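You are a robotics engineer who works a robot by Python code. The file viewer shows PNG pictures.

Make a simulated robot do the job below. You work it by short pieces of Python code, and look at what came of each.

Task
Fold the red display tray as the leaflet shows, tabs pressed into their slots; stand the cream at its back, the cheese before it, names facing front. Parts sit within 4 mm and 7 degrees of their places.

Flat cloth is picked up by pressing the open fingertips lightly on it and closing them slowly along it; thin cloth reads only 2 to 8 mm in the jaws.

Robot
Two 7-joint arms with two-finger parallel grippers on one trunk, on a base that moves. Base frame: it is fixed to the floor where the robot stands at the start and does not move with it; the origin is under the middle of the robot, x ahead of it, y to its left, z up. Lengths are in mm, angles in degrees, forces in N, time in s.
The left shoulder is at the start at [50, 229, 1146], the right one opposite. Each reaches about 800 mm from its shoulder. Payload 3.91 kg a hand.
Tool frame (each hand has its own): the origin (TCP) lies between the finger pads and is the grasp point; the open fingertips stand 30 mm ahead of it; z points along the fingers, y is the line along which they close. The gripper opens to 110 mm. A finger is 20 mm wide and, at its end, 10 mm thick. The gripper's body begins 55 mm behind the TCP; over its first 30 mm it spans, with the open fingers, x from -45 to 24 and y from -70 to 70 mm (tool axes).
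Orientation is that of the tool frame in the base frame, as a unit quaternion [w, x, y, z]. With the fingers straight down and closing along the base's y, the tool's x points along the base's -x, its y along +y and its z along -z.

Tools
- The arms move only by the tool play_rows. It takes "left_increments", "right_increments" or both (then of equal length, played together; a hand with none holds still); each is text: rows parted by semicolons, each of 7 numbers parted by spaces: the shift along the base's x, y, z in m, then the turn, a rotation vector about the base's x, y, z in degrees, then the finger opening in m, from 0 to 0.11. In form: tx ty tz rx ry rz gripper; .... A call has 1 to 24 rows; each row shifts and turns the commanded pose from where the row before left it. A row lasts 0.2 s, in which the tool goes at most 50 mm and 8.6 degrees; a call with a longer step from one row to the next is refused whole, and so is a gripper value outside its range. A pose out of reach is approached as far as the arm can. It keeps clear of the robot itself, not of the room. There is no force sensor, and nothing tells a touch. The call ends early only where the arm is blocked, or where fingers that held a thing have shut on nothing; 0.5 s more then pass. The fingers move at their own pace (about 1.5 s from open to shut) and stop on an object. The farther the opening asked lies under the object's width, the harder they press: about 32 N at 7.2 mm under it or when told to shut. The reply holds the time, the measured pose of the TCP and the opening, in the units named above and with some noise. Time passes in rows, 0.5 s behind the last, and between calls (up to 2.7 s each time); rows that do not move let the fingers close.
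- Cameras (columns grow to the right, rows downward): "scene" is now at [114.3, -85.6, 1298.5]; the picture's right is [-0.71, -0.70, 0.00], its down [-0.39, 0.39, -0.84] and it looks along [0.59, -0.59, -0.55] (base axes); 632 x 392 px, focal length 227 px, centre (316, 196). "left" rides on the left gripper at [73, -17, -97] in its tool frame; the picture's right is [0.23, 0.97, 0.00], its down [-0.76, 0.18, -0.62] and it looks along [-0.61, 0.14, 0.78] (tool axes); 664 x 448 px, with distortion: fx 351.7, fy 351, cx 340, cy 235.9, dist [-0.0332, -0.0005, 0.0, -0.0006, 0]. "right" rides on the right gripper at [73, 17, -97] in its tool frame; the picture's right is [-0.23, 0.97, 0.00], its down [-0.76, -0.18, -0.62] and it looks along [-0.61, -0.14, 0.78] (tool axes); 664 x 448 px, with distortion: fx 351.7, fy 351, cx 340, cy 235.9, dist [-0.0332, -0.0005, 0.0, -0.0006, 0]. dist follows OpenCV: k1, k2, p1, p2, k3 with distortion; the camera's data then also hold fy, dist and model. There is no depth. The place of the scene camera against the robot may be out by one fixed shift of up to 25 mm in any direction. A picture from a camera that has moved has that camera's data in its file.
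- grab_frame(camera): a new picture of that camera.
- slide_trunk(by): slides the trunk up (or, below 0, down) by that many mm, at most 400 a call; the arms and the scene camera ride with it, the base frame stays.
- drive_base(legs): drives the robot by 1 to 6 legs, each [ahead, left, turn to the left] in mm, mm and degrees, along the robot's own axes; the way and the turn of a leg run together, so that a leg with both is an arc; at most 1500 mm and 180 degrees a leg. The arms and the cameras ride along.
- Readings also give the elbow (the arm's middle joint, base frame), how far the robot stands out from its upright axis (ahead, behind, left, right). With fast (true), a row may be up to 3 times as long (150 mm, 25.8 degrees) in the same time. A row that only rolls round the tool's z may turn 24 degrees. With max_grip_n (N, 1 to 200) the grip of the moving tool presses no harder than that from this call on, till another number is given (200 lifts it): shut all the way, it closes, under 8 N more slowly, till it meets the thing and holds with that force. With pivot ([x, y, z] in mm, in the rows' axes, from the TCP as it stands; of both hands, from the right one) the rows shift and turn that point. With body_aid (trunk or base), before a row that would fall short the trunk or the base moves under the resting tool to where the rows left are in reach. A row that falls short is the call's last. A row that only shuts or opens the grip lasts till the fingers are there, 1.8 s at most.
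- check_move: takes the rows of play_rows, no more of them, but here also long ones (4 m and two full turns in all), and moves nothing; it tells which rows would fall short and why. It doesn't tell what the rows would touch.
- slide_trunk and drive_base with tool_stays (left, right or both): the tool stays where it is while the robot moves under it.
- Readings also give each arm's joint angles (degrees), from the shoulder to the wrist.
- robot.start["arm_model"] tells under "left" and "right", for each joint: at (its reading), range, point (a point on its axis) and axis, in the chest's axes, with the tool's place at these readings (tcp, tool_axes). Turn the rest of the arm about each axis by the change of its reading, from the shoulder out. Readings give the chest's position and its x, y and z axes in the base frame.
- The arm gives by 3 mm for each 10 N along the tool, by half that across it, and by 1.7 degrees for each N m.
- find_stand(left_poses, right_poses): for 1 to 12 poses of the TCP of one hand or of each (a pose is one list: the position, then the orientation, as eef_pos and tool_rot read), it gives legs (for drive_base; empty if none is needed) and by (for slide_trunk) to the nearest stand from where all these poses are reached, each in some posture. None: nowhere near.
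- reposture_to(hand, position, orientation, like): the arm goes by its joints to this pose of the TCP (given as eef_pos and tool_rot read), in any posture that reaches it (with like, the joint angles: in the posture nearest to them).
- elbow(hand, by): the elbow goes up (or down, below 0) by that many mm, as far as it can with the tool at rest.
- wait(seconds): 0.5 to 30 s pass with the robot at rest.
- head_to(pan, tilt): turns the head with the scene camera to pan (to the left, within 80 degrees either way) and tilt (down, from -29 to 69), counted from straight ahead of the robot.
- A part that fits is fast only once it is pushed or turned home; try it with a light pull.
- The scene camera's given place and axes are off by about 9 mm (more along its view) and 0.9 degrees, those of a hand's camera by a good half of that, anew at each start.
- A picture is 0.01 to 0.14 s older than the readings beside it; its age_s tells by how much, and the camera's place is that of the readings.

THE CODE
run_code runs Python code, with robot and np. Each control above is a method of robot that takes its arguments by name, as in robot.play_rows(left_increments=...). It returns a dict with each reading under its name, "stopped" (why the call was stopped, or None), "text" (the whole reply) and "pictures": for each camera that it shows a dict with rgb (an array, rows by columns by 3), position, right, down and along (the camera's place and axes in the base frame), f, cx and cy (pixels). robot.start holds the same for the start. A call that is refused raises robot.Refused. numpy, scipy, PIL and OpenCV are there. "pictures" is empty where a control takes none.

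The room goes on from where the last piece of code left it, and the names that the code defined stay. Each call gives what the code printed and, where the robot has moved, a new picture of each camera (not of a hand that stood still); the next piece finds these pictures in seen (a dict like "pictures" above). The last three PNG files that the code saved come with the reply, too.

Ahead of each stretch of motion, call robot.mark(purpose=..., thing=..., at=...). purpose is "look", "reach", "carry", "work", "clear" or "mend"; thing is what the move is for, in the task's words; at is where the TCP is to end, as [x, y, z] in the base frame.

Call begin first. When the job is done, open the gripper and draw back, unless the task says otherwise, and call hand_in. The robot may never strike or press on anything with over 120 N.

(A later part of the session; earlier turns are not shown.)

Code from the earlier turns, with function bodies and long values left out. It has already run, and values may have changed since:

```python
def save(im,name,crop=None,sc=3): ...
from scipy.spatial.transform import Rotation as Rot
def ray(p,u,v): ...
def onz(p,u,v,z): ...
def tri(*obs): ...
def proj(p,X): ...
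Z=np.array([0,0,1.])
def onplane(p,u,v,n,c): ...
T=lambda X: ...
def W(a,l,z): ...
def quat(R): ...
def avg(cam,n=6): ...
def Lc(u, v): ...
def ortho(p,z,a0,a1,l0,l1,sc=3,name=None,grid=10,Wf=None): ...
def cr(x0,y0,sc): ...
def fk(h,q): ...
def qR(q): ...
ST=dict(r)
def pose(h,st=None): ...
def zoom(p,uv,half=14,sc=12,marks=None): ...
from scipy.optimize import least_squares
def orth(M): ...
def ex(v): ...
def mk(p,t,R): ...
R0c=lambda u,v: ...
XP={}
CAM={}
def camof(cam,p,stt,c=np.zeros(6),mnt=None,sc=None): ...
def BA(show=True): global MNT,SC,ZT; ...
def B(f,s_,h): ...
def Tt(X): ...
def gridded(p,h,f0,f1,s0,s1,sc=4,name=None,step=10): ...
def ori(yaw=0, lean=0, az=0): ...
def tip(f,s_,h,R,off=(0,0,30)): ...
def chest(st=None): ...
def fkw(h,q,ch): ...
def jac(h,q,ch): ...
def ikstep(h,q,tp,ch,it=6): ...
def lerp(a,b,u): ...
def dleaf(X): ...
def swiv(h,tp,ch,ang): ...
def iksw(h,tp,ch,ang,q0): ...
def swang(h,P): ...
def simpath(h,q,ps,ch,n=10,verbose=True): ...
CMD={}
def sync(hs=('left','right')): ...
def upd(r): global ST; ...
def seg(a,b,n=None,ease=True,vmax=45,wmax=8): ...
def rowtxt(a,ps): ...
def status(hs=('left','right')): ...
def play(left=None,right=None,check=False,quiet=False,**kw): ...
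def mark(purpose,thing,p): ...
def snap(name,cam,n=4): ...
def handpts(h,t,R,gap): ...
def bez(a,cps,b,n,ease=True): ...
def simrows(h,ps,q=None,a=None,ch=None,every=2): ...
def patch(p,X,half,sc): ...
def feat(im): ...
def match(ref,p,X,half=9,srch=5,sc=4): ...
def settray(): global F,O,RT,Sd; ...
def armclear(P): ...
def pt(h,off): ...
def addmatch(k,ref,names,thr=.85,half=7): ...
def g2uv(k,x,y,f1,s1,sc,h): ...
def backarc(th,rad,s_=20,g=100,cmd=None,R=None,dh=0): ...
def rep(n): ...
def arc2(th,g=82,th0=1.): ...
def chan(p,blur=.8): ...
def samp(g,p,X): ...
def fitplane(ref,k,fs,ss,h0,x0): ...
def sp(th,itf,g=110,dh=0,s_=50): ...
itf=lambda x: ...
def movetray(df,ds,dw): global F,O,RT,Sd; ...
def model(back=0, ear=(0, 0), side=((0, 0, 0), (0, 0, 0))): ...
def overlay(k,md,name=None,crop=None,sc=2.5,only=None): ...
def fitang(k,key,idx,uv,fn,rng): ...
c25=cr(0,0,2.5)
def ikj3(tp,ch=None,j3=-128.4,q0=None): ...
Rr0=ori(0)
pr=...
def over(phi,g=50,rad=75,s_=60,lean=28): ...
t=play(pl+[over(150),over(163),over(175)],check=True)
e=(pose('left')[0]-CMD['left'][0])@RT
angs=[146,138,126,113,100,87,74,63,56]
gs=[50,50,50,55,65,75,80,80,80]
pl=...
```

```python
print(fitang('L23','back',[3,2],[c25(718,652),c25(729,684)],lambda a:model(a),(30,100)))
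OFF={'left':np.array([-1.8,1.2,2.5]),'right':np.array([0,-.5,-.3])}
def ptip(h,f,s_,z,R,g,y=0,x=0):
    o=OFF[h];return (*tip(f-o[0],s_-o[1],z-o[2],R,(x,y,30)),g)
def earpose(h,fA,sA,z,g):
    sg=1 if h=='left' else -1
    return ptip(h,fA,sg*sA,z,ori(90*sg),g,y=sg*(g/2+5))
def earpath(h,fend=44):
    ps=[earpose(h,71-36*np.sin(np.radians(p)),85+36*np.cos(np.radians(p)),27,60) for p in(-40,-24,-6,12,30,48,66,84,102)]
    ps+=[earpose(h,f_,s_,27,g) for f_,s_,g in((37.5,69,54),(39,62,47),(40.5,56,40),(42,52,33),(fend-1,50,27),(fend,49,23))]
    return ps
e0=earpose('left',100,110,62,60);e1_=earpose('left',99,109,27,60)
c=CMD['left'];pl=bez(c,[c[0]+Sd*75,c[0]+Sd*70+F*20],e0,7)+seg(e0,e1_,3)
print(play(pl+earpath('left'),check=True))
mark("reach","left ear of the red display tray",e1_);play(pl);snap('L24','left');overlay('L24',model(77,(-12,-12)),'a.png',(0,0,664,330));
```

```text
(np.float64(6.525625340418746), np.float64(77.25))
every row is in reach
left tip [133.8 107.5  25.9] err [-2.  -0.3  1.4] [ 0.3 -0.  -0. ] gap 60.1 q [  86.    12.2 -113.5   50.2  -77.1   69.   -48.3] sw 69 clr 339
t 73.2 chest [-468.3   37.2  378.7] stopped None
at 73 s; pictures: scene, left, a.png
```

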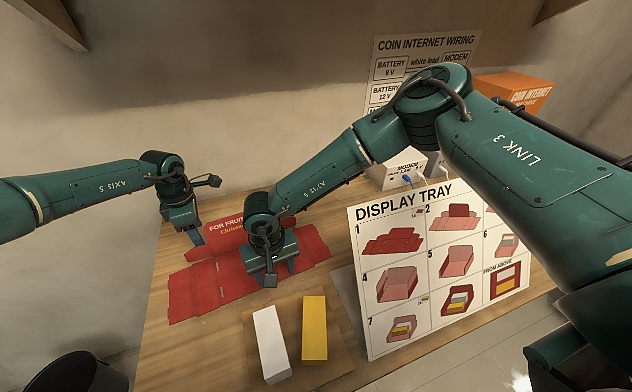

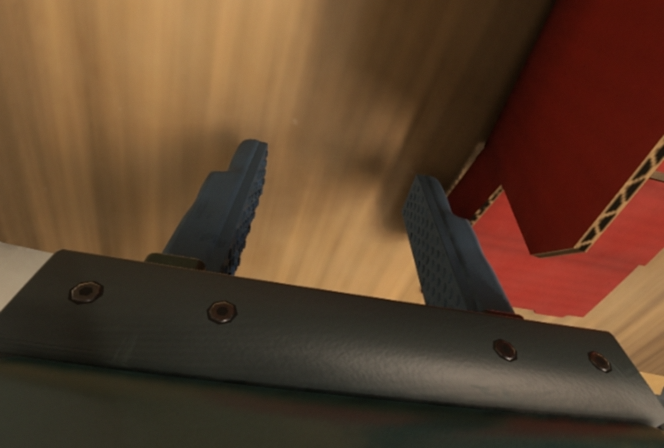

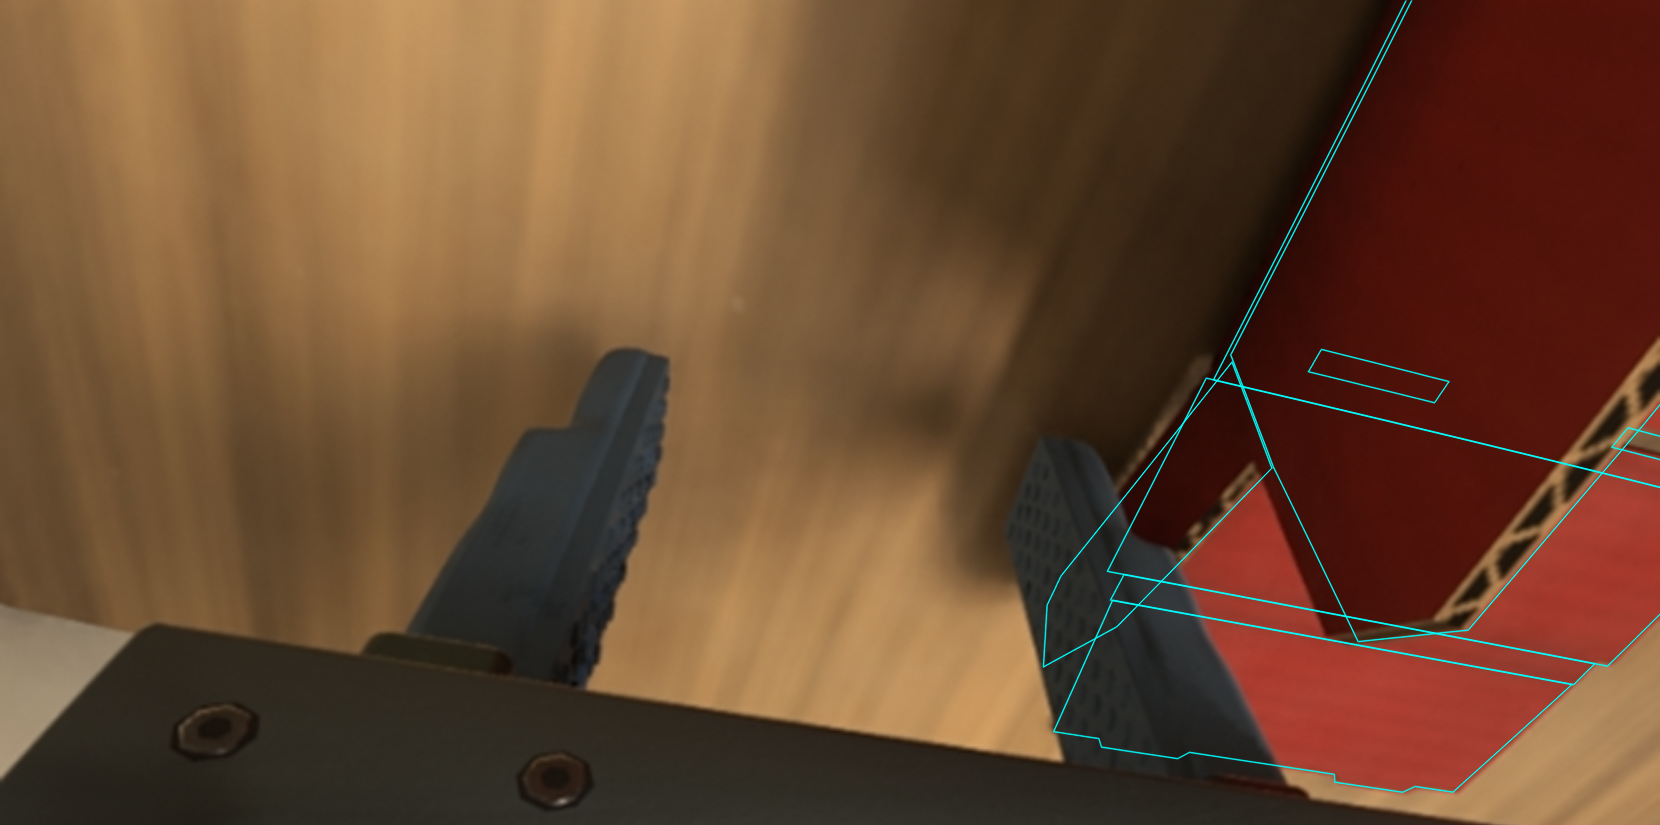

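```python
ep=earpath('left')
mark("work","left ear of the red display tray",ep[-1]);play(ep[:11]);snap('L25','left');snap('S25','scene')
overlay('L25',model(77,(140,-12)),'a.png',(150,0,550,330),4);save(CAM['S25'],'b.png',(150,170,350,330),7)
```

```text
left tip [68.6 62.6 25.9] err [-0.7  1.8  1.4] [ 0.  -0.2 -0.1] gap 46.6 q [  90.2   13.4 -116.8   69.6  -79.8   65.1  -30.9] sw 67 clr 265
t 75.7 chest [-469.6   38.   377.1] stopped None
at 76 s; pictures: scene, left, a.png, b.png
```

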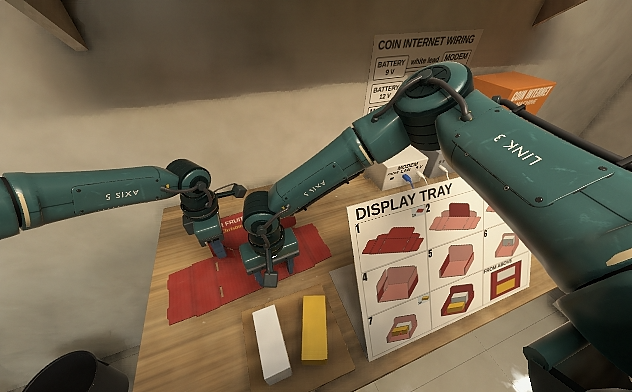

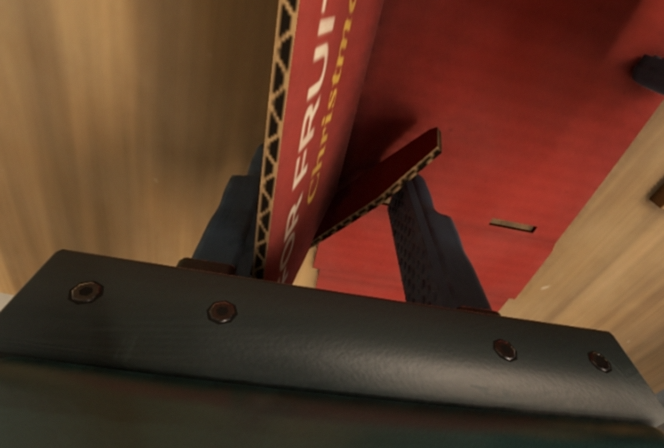

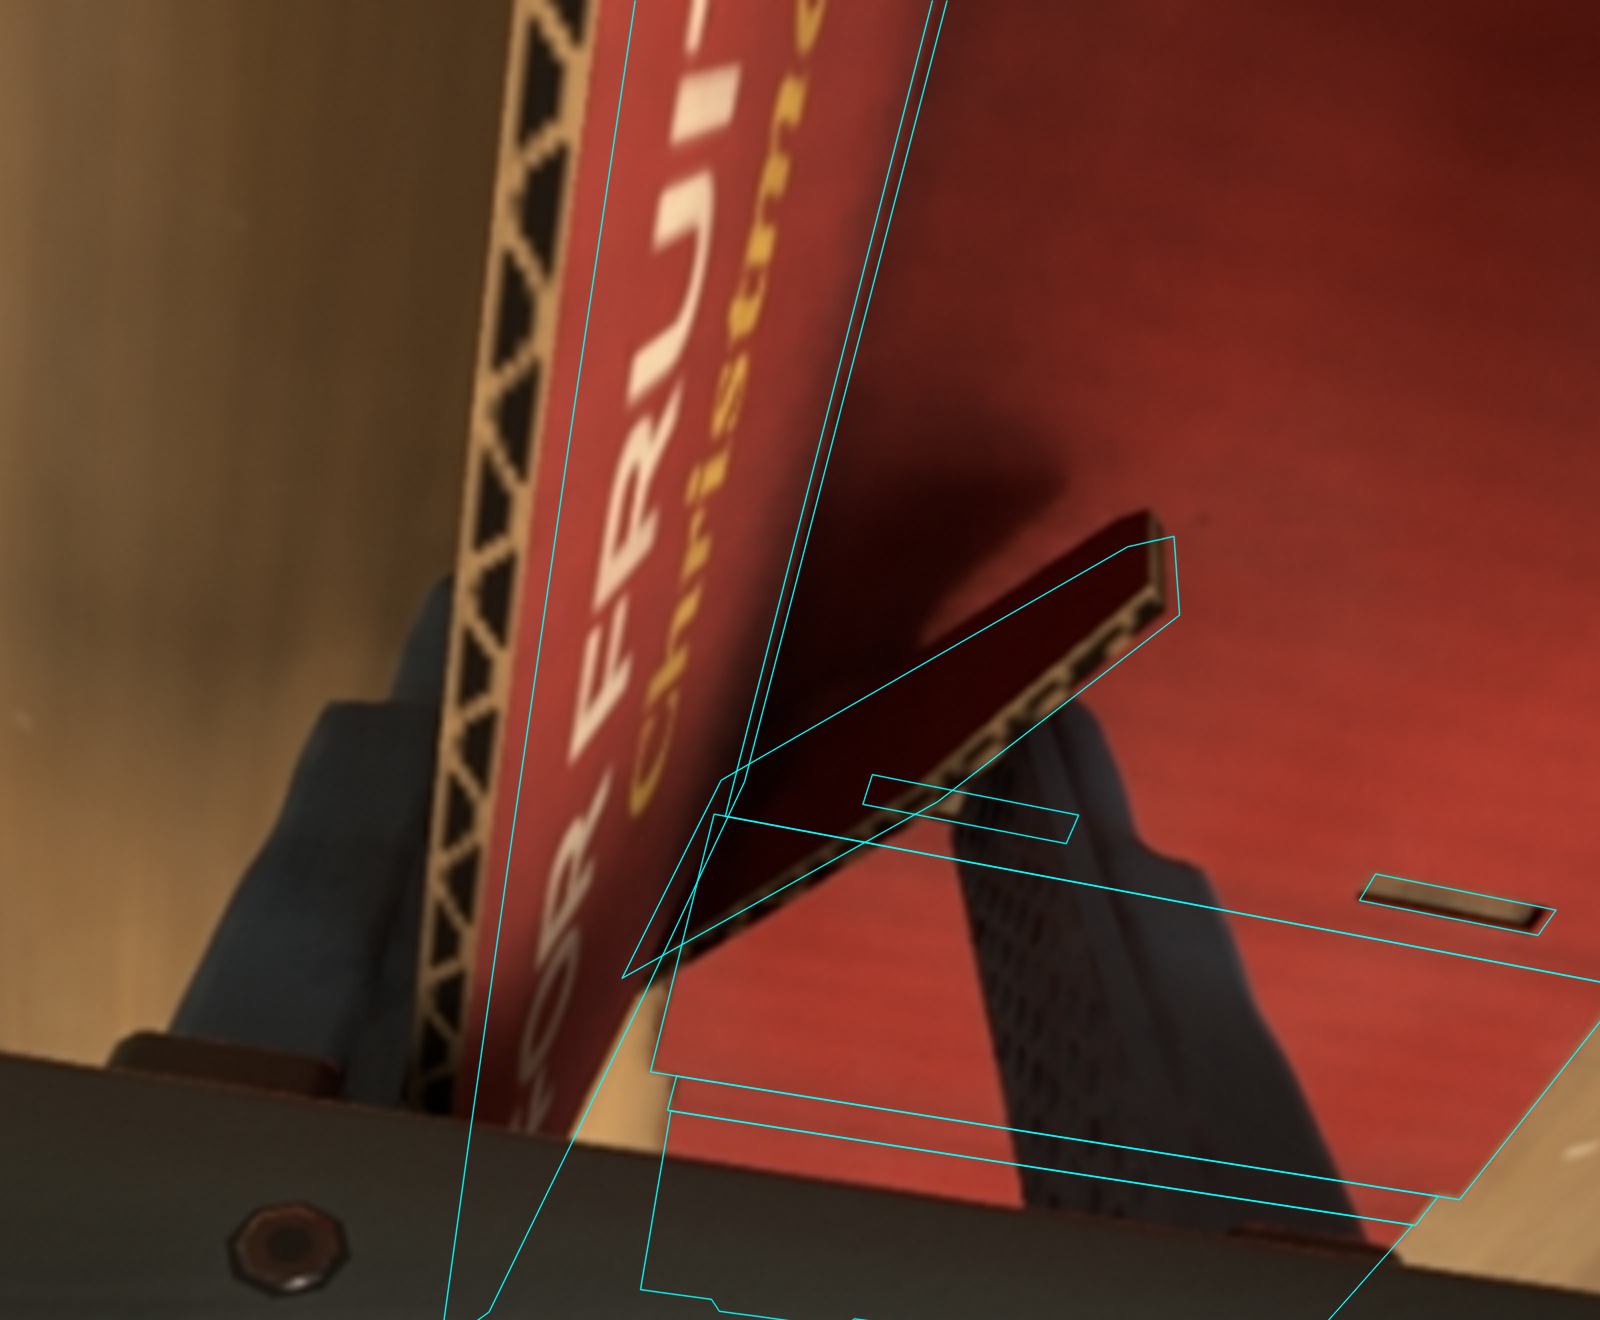

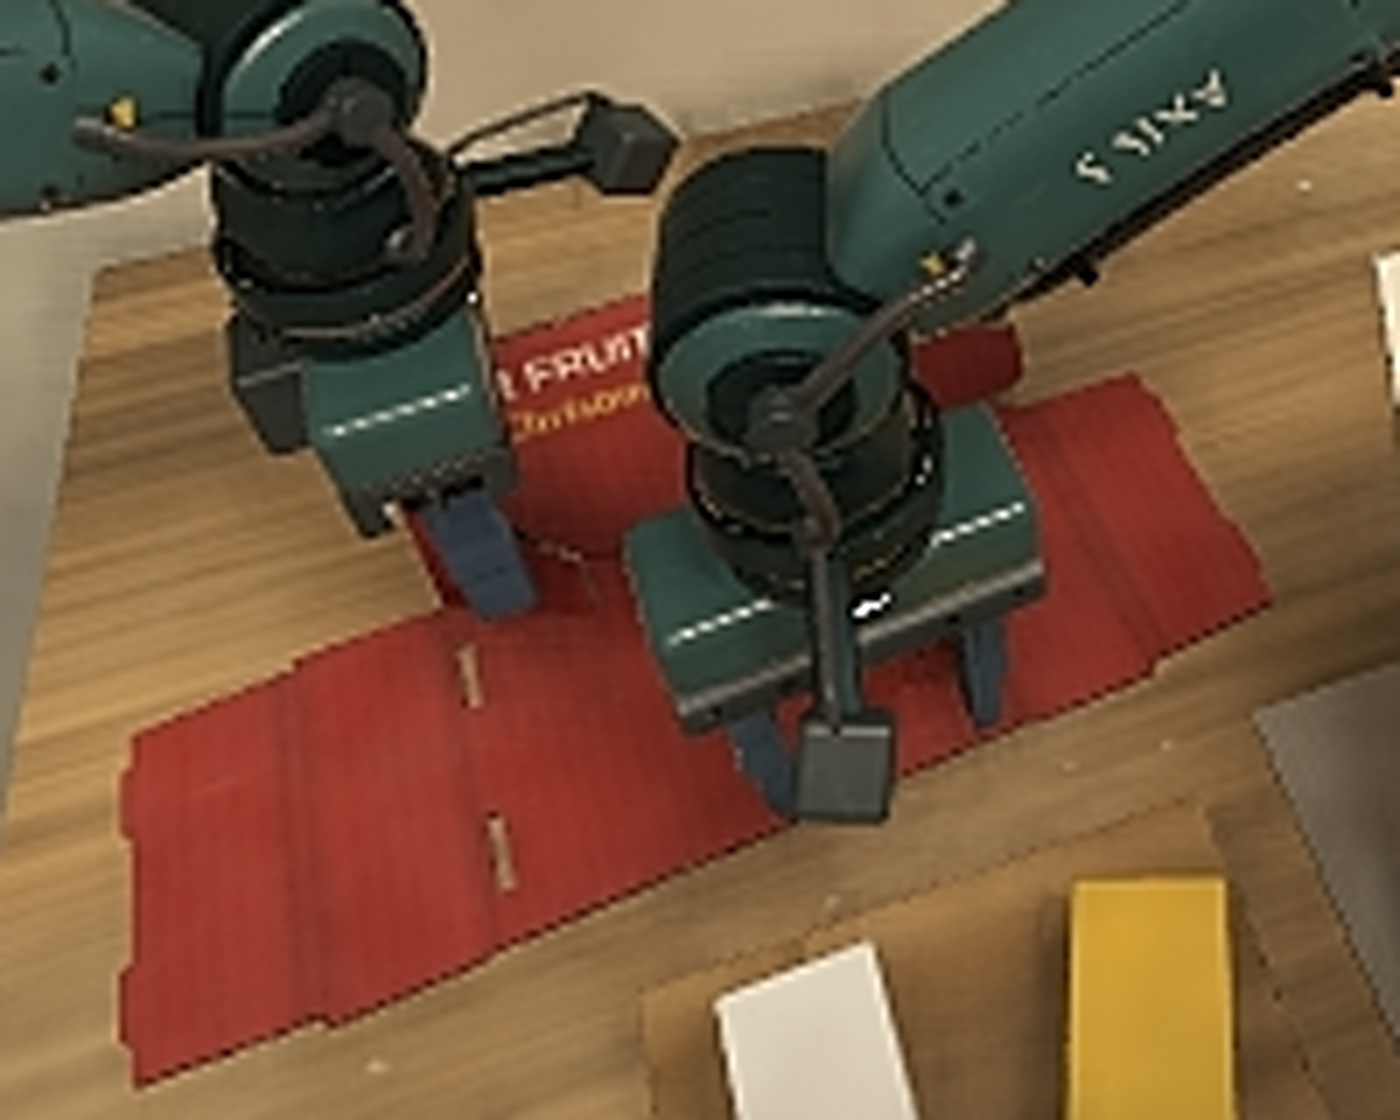

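```python
play(ep[11:]);snap('L26','left')
overlay('L26',model(88,(160,-12)),'a.png',(150,0,550,330),4);
```

```text
left tip [61.5 47.8 25.7] err [-0.8  0.   1.2] [-0.1 -0.1 -0. ] gap 21.8 q [  90.2   11.7 -116.6   70.   -80.1   65.2  -28.8] sw 67 clr 249
t 76.7 chest [-469.6   38.1  377.1] stopped None
at 77 s; pictures: scene, left, a.png
```

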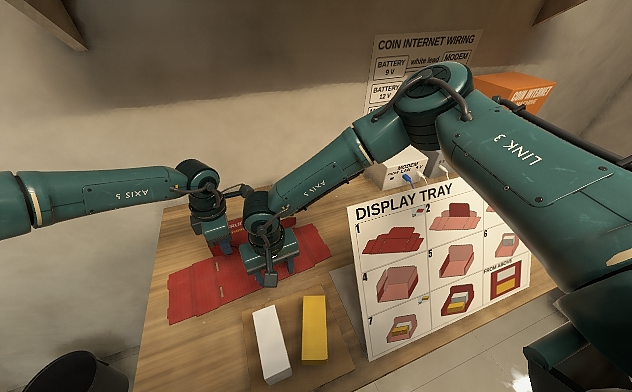

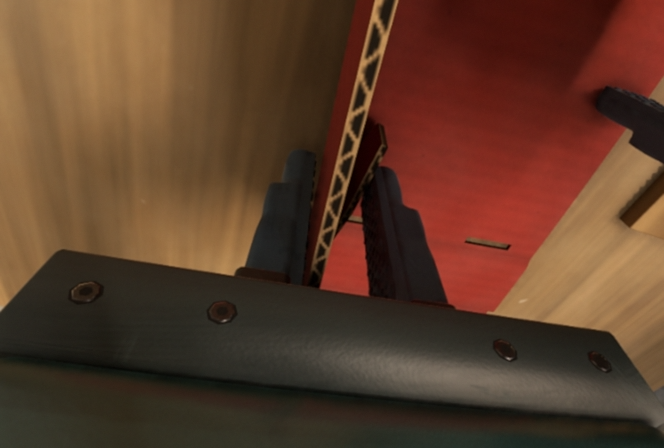

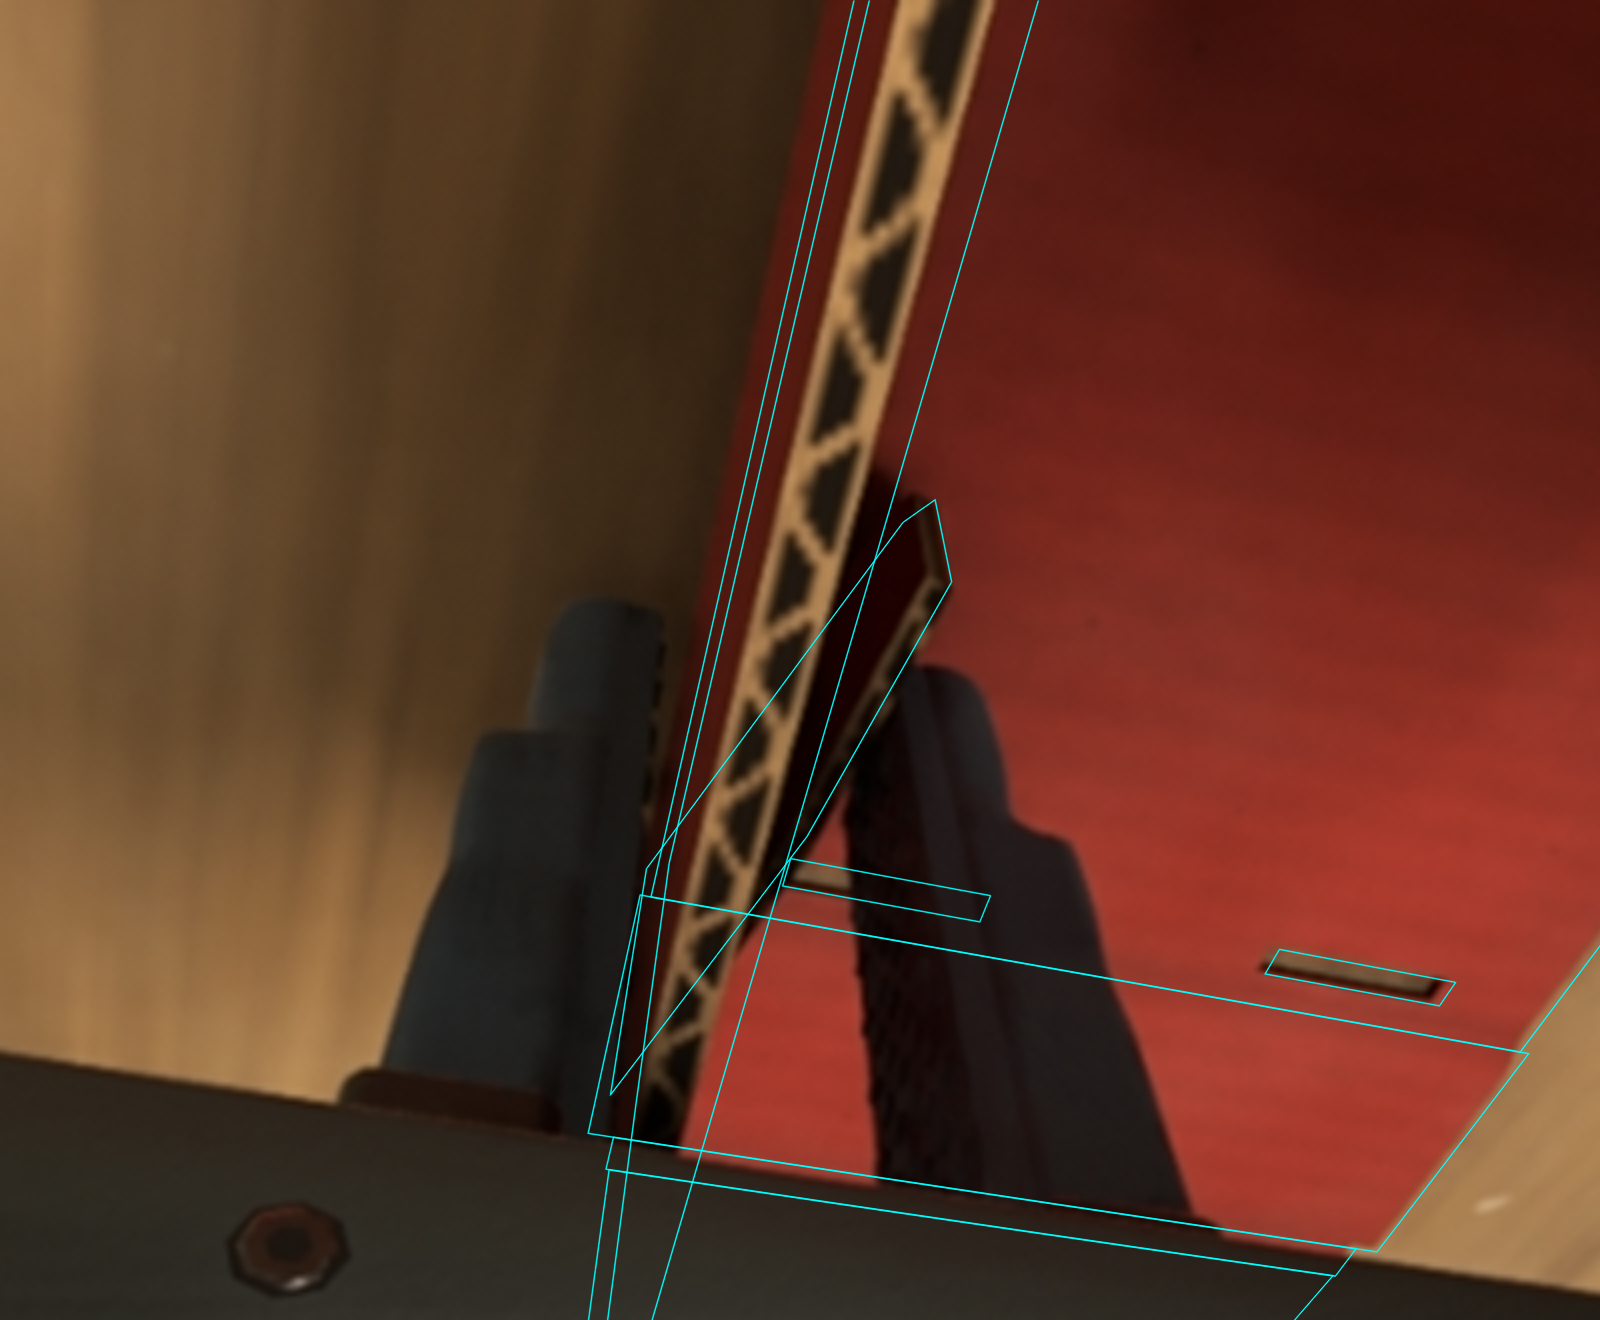

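```python
def earout(h): return [earpose(h,f_,s_,27,g) for f_,s_,g in((42,53,34),(39,63,48),(36,78,62),(35,94,66),(35,108,66),(35,117,66),(35,120,66))]
pl=earout('left');mark("clear","left ear of the red display tray",pl[-1]);play(pl);snap('L27','left');snap('S27','scene')
overlay('L27',model(77,(88,-12)),'a.png',(150,0,550,330),4);overlay('S27',model(77,(88,-12)),'b.png',(150,170,350,330),7);
```

```text
left tip [ 73.1 118.5  27. ] err [-1.7 -0.3  2.5] [-0.1 -0.2 -0. ] gap 66.4 q [  91.6   21.5 -118.5   74.6  -80.5   63.5  -34.3] sw 66 clr 309
t 78.8 chest [-470.3   36.5  377.6] stopped None
at 79 s; pictures: scene, left, a.png, b.png
```

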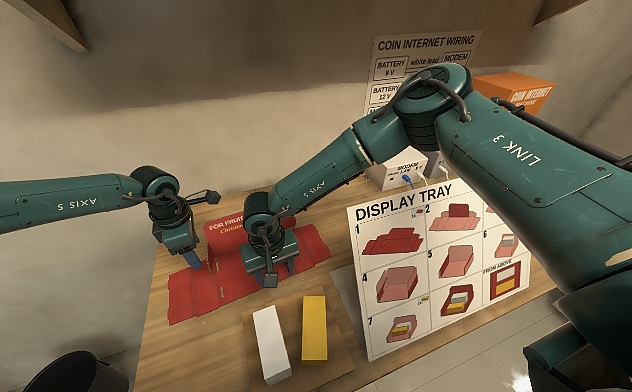

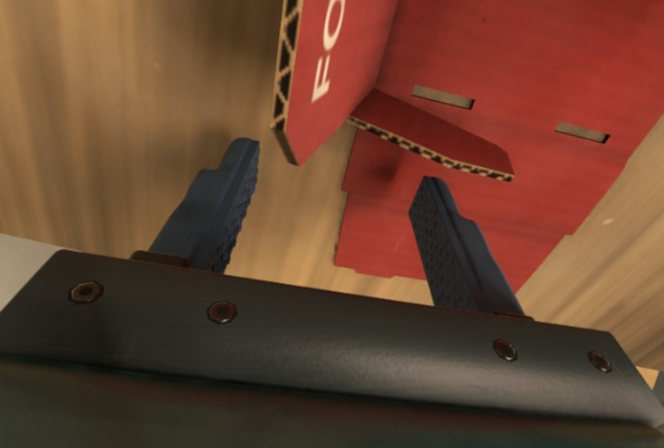

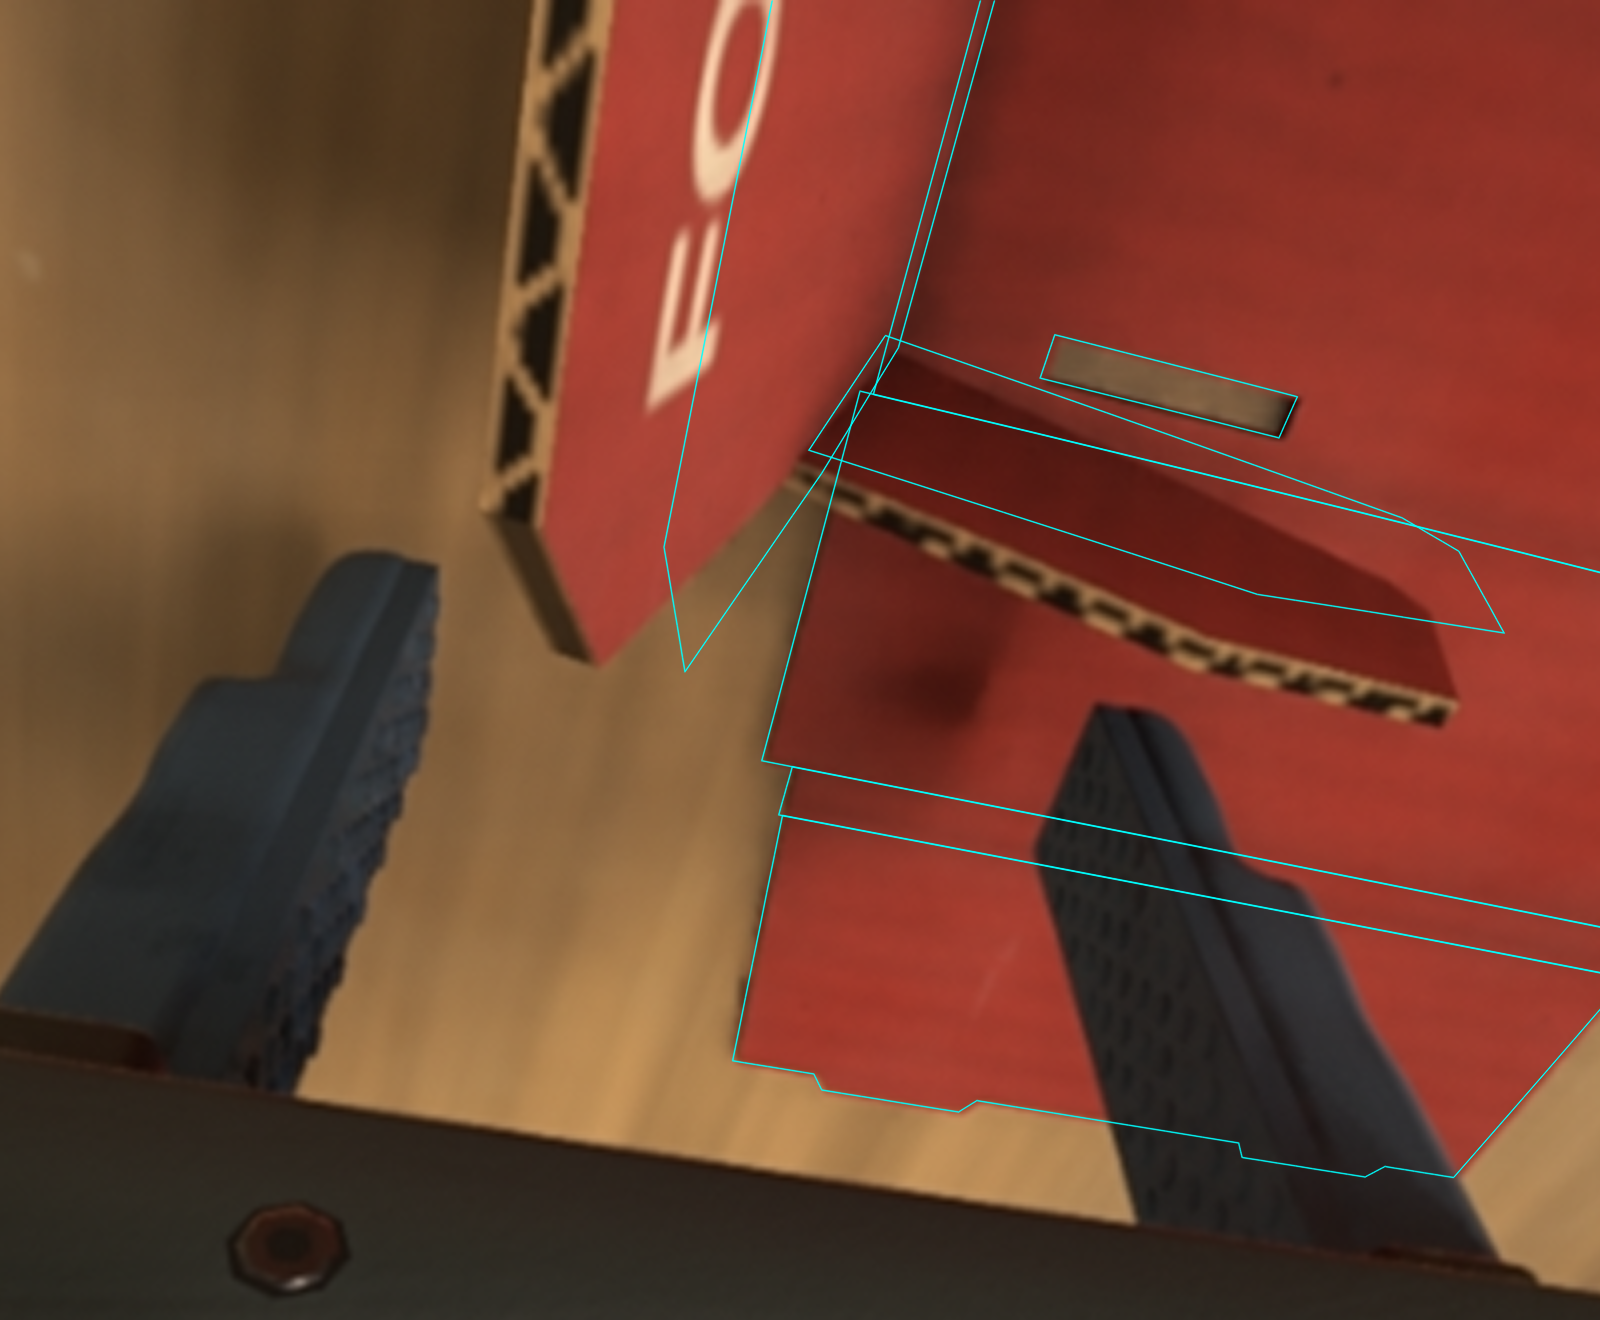

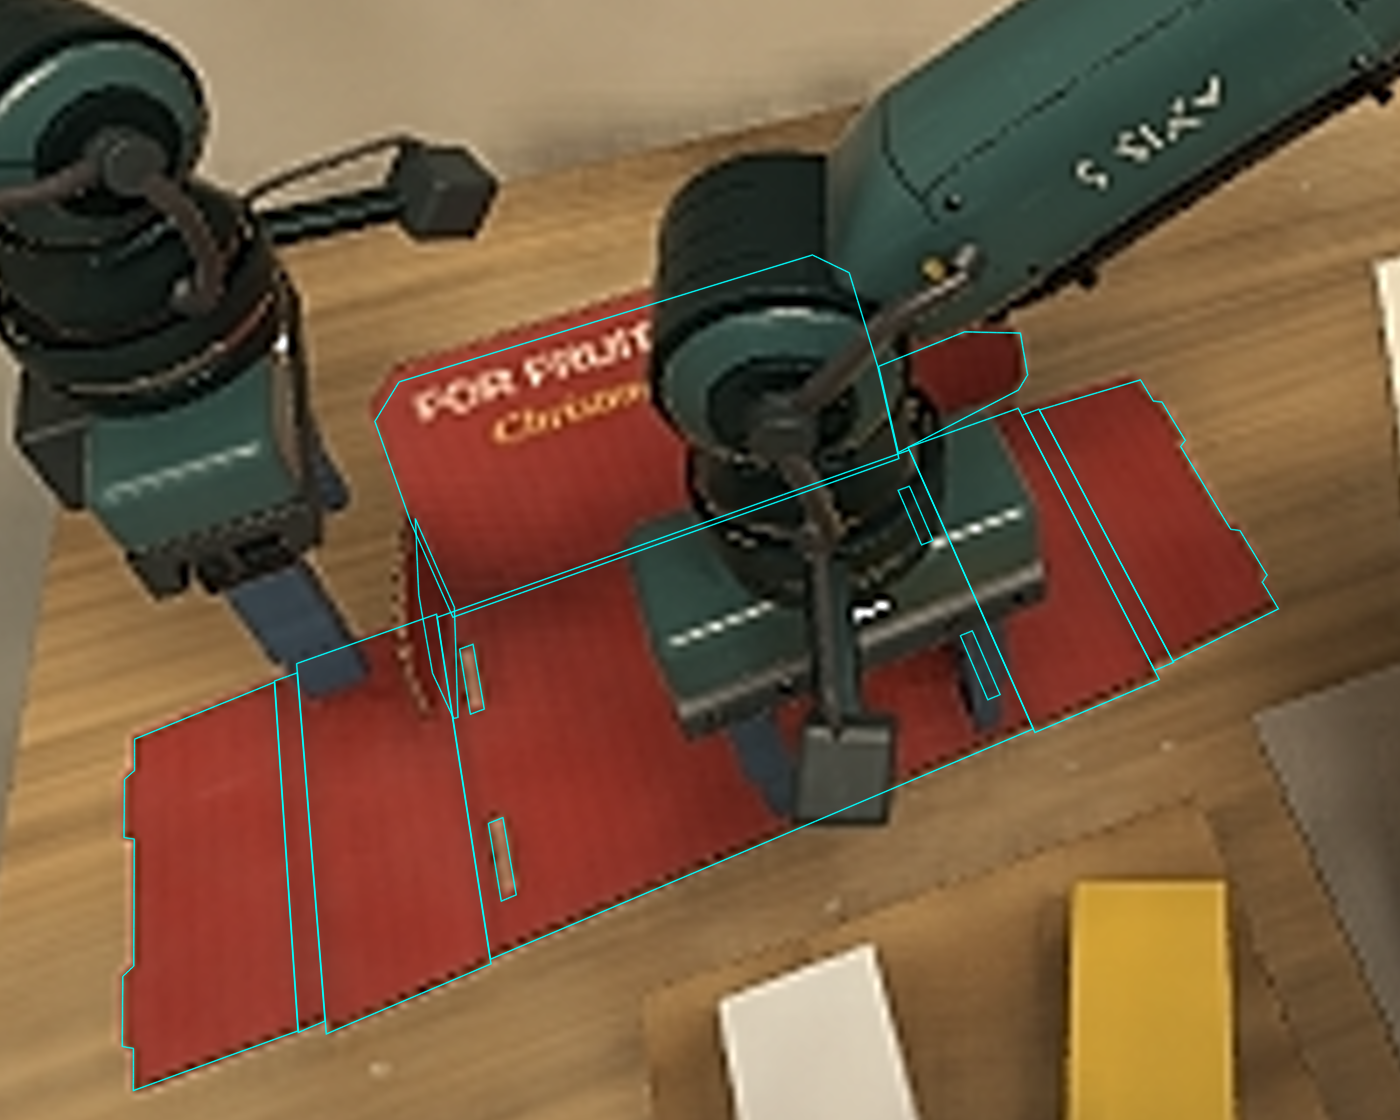

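```python
def earpathR():
    h='right'
    ps=[earpose(h,72-36*np.sin(np.radians(p)),85+36*np.cos(np.radians(p)),27,g) for p,g in zip((-34,-22,-6,12,30,48,66,84,102),(14,18,26,34,42,50,58,62,62))]
    ps+=[earpose(h,f_,s_,27,g) for f_,s_,g in((37.5,69,56),(39,62,48),(41,56,40),(43.5,52,31),(46,50,24),(48,49,18))]
    return ps
r0=earpose('right',99,111,62,14);r1=earpose('right',98,110,27,14)
c=CMD['right'];pr=[(c[0]+Z*8,c[1],60)];pr+=bez(pr[0],[B(-45,-55,115),B(0,-140,100),B(70,-125,100)],r0,14)+seg(r0,r1,3)
for p in (pr+earpathR())[::2]: print(Tt(p[0])-[0,0,30],*ikj3(p))
RLh=ori(0,10,180);Lh=ptip('left',-42,38,-3,RLh,60);Lh0=ptip('left',-42,38,9,RLh,60)
pl=bez(CMD['left'],[B(10,160,60),B(-55,140,60),B(-48,50,58)],Lh0,15)+seg(Lh0,Lh,3)
simrows('left',pl,every=3)
from scipy.spatial.distance import cdist
print([round(cdist(handpts('left',*a),handpts('right',*b)).min()) for a,b in zip(pl+[pl[-1]]*15,pr+earpathR())])
print(play(pl,pr,check=True))
```

```text
[-53. -40.   5.] [  97.3   10.5 -128.4   94.   -83.9   52.8 -106.3] 57 26 105
[-49.8 -45.9  24.3] [ 100.4   11.6 -128.4   95.5  -81.3   53.4  -99.7] 56 37 99
[-36.2 -66.4  51.8] [ 104.2   14.9 -128.4   95.9  -77.3   55.   -90.1] 55 53 83
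[-12.7 -91.5  65.6] [ 105.3   17.7 -128.4   92.5  -74.2   56.9  -82.5] 55 69 83
[  18.6 -111.1   69.6] [ 104.3   18.1 -128.4   85.3  -70.9   58.7  -75.8] 55 85 101
[  54.7 -119.7   68.6] [ 102.    15.4 -128.4   74.6  -66.7   60.7  -69.1] 54 94 132
[  91.5 -116.3   65.2] [  98.5   10.  -128.4   60.7  -62.1   63.5  -62.2] 53 81 171
[ 111.  -110.5   62.3] [  95.8    6.  -128.4   51.4  -59.7   65.6  -58.5] 53 68 188
[ 110.3 -109.8   39. ] [  92.9    5.2 -128.4   49.5  -60.8   64.2  -58.8] 53 53 196
[ 104.1 -114.3   27.3] [  92.1    6.5 -128.4   51.6  -62.2   62.6  -57.8] 54 49 195
[  93.8 -120.3   27.3] [  93.4    9.  -128.4   56.7  -63.9   61.3  -55.5] 54 55 186
[  80.  -115.7   27.3] [  94.6   10.5 -128.4   62.1  -65.8   60.   -51.8] 55 61 174
[ 73.1 -99.1  27.3] [  95.     9.1 -128.4   63.7  -66.2   59.6  -49. ] 54 63 169
[ 72.8 -77.   27.3] [  94.7    6.1 -128.4   62.   -65.4   59.9  -47.6] 54 62 171
[ 68.  -61.5  27.3] [  94.8    4.4 -128.4   62.4  -65.4   59.7  -45.7] 54 63 171
[ 64.  -51.5  27.3] [  94.9    3.4 -128.4   62.8  -65.4   59.5  -44.3] 54 63 171
[ 62.  -48.5  27.3] [  95.1    3.2 -128.4   63.3  -65.6   59.4  -43.7] 54 64 170
  [ 46.9 133.1  26.6] [  93.7   25.7 -120.5   84.4  -85.1   62.   -42. ] sw 65 [301.3 255.6  -0.  -15.2  -6.9]
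  [  3.4 136.   28.5] [  96.7   28.8 -123.3   98.   -92.6   60.3  -50.2] sw 65 [276.1 224.5  -0.  -15.1  -6.9]
  [-30.1 108.4  27.2] [  97.7   25.3 -124.6  105.1  -98.6   59.4  -58. ] sw 64 [235.1 180.3  -0.  -15.2  -6.9]
  [-41.6  65.1  20.6] [  96.8   17.9 -124.7  104.3 -101.6   58.4  -70.2] sw 63 [191.9 154.5  -0.  -15.2  -6.9]
  [-40.2  36.8   6.5] [  95.    12.7 -125.3  100.6 -103.2   56.5  -81.4] sw 62 [169.7 150.8  -0.   -5.3  -2.4]
  [-40.2  36.8  -5.5] [  93.6   12.2 -126.    99.4 -104.4   55.6  -81.1] sw 62 [171.5 151.8  -0.   -4.   -0. ]
left min [169.7 149.7  -0.  -15.2  -6.9] q [  93.6   12.2 -126.    99.4 -104.4   55.6  -81.1] sw 62
[67, 44, 22, 26, 33, 33, 22, 48, 41, 54, 56, 52, 83, 78, 78, 76, 74, 74, 73, 73, 71, 67, 60, 52, 43, 33, 25, 18, 14, 14, 14, 15, 15]
every row is in reach
at 79 s; pictures: scene
```

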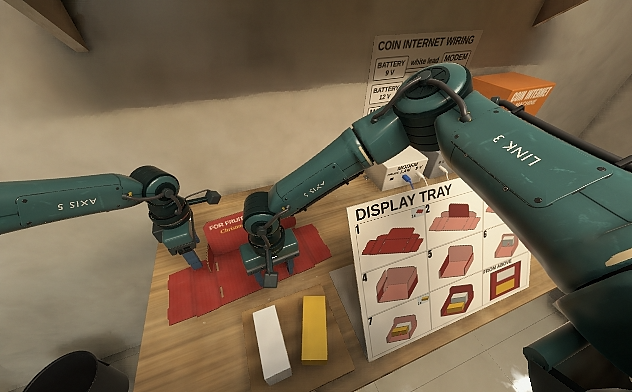

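```python
def handpts(h,t,R,gap):
    g=gap/2+12;cy=-17 if h=='left' else 17;w=max(60,gap/2+16)
    P=[[x,y,z] for x in(-10,10) for y in(-g,g) for z in(30,10,-10,-30)]+[[x,y,z] for x in(-45,-20,3,26) for y in np.linspace(-w,w,7) for z in(-55,-80,-110)]
    P+=[[80+x,cy+y,-108+z] for x in(-18,18) for y in(-16,16) for z in(-18,18)]+[[38*np.cos(a),38*np.sin(a),z] for a in np.arange(12)*np.pi/6 for z in(-135,-160,-185,-210)]
    return np.array(P)@R.T+t
RLh=ori(0,12,180);Lh=ptip('left',-46,42,-1.5,RLh,54);Lh0=ptip('left',-46,42,11,RLh,54)
pl=[CMD['left']]*2+bez(CMD['left'],[B(10,160,60),B(-58,140,60),B(-52,54,58)],Lh0,14)+seg(Lh0,Lh,3)
print([round(cdist(handpts('left',*a),handpts('right',*b)).min()) for a,b in zip(pl+[pl[-1]]*15,pr+earpathR())])
t=play(pl,pr,check=True);print(t)
if t.startswith('every'):
    mark("reach","right ear of the red display tray",r1);play(pl,pr);snap('L28','left');snap('R28','right')
    overlay('L28',model(73.5,(80,-10)),'a.png',(0,0,664,330));overlay('R28',model(73.5,(80,-10)),'b.png',(0,0,664,330));
```

```text
[76, 80, 66, 48, 56, 55, 59, 43, 73, 80, 89, 86, 100, 109, 102, 99, 98, 96, 96, 96, 94, 89, 83, 74, 65, 56, 48, 41, 35, 31, 28, 26, 25]
every row is in reach
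left tip [-44.5  40.4   4.9] err [-0.3 -0.4  8.9] [-0.  -0.1  0.1] gap 54.0 q [  95.5   12.5 -126.3  103.  -107.1   56.6  -77. ] sw 62 clr 170
right tip [ 109.9 -109.9   28.4] err [-0.1 -0.4  1.1] [-0.1  0.1  0.1] gap 14.7 q [  90.2    6.3 -124.    49.2  -66.    65.2  -57.9] sw 58 clr 38
t 82.9 chest [-469.7   38.6  376. ] stopped None
at 83 s; pictures: scene, right, left, a.png, b.png
```

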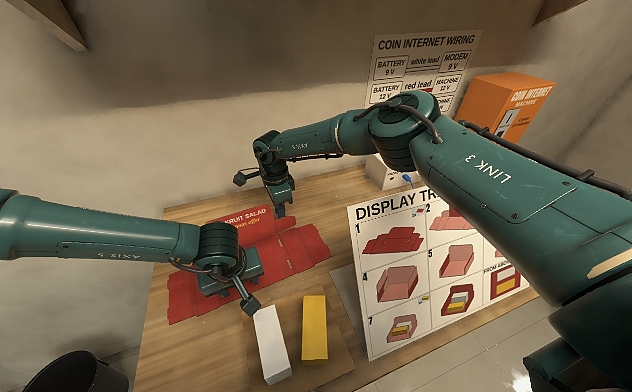

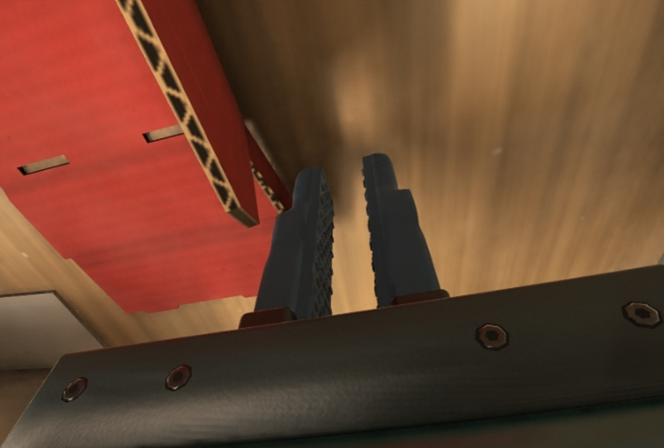

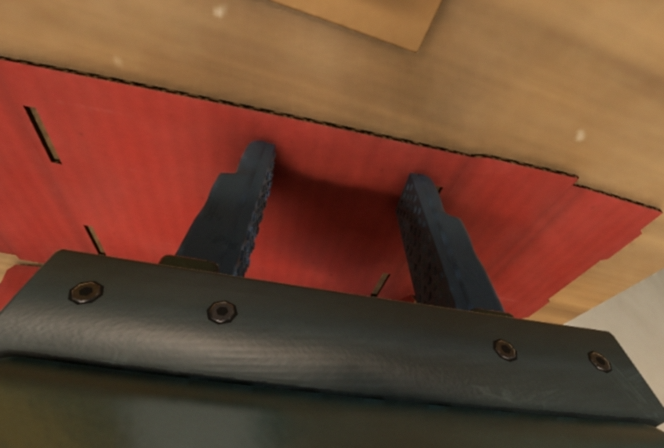

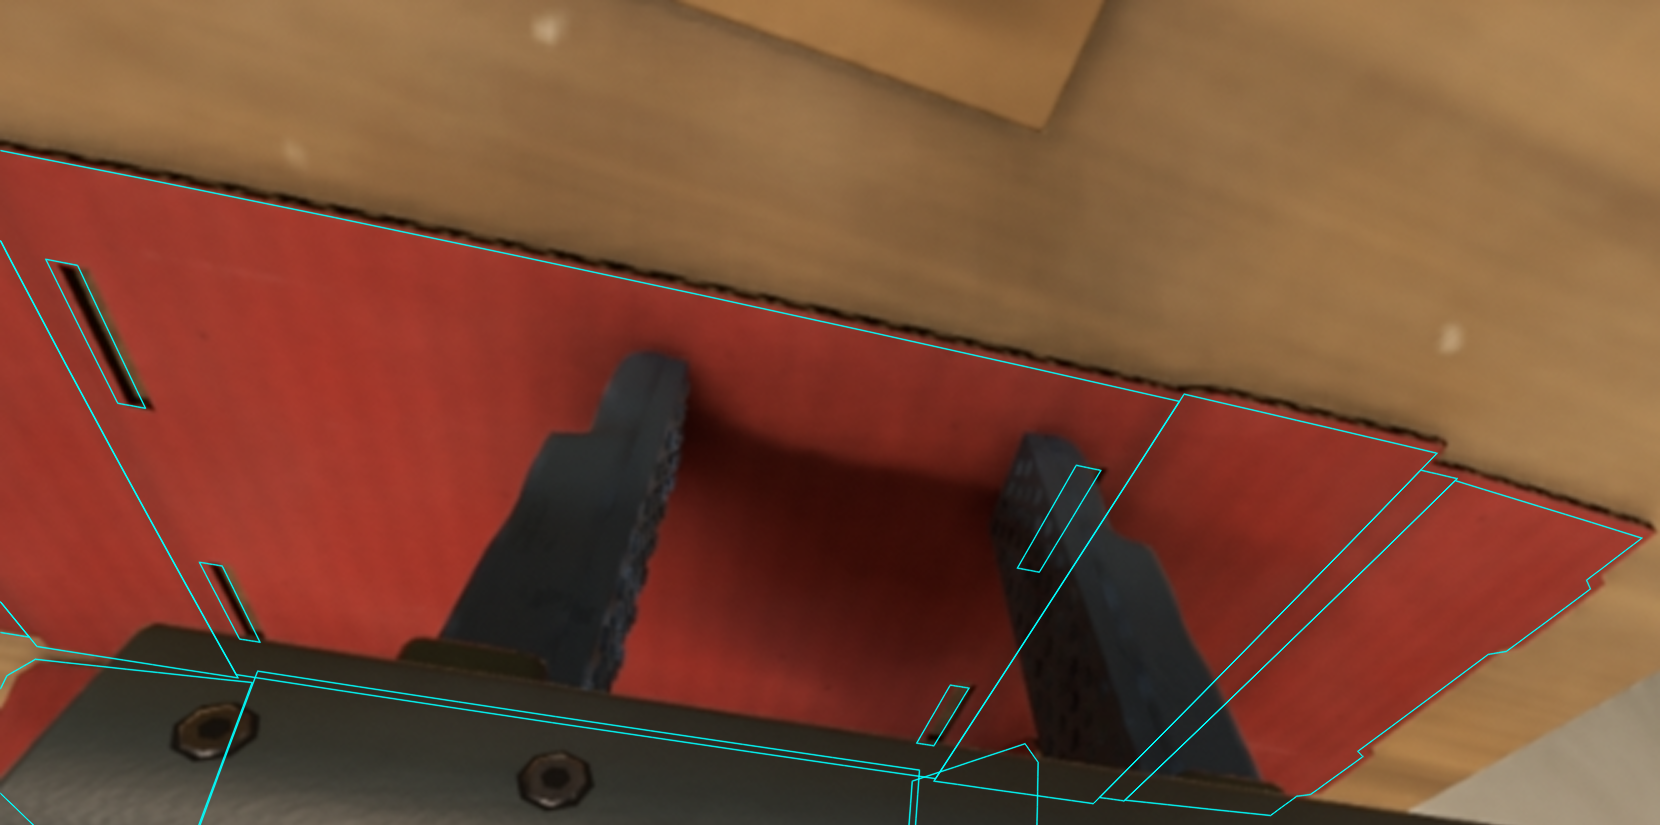

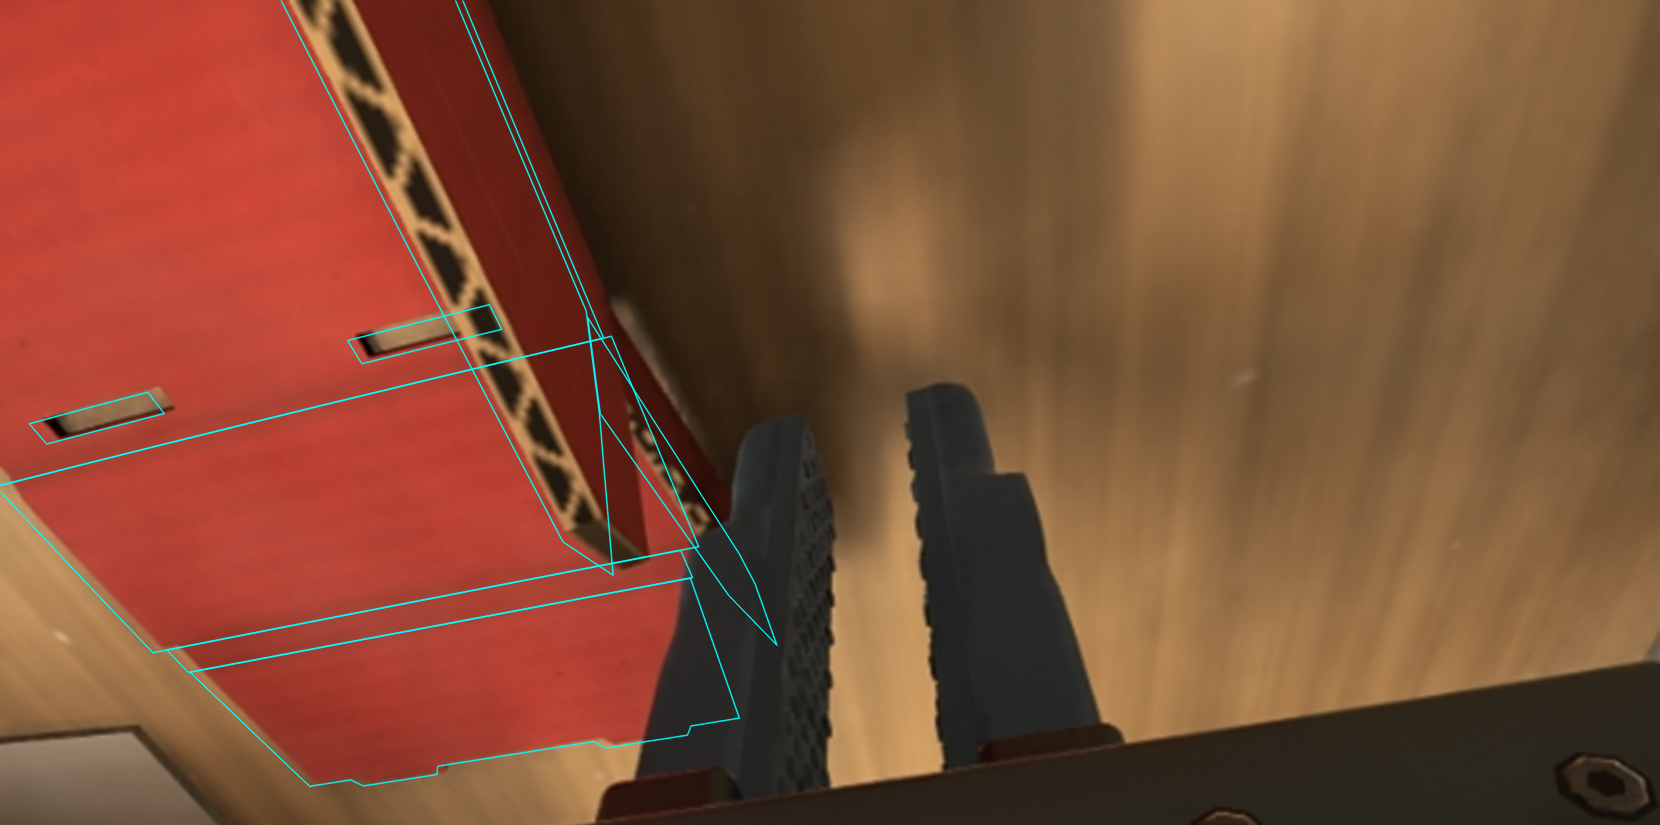

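```python
movetray(.3,1.2,.45)
ep=earpathR()
t=play(None,ep+earout('right'),check=True);print(t)
if t.startswith('every'):
    mark("work","right ear of the red display tray",ep[-1]);play(None,ep);snap('R29','right')
    pr=earout('right');mark("clear","right ear of the red display tray",pr[-1]);play(None,pr);snap('R30','right');snap('S30','scene');snap('L30','left')
    overlay('R29',model(88,(80,165)),'a.png',(100,0,500,330),3);overlay('R30',model(73,(80,85)),'b.png',(0,0,500,330),3);overlay('L30',model(73,(80,85)),'c.png',(0,0,664,330));
```

```text
every row is in reach
right tip [ 62.3 -50.2  29. ] err [ 0.3 -1.7  1.7] [-0.2 -0.  -0. ] gap 16.3 q [  94.1    3.9 -126.2   63.1  -67.8   60.8  -43.6] sw 56 clr 59
t 87.0 chest [-469.5   40.   377.1] stopped None
right tip [  73.7 -120.    27.6] err [ 0.7 -0.5  0.3] [-0.1 -0.2 -0. ] gap 65.9 q [  94.4   12.5 -126.5   65.   -68.9   60.4  -50.2] sw 57 clr 61
t 88.8 chest [-469.6   40.   377.1] stopped None
at 89 s; pictures: scene, right, a.png, b.png, c.png
```

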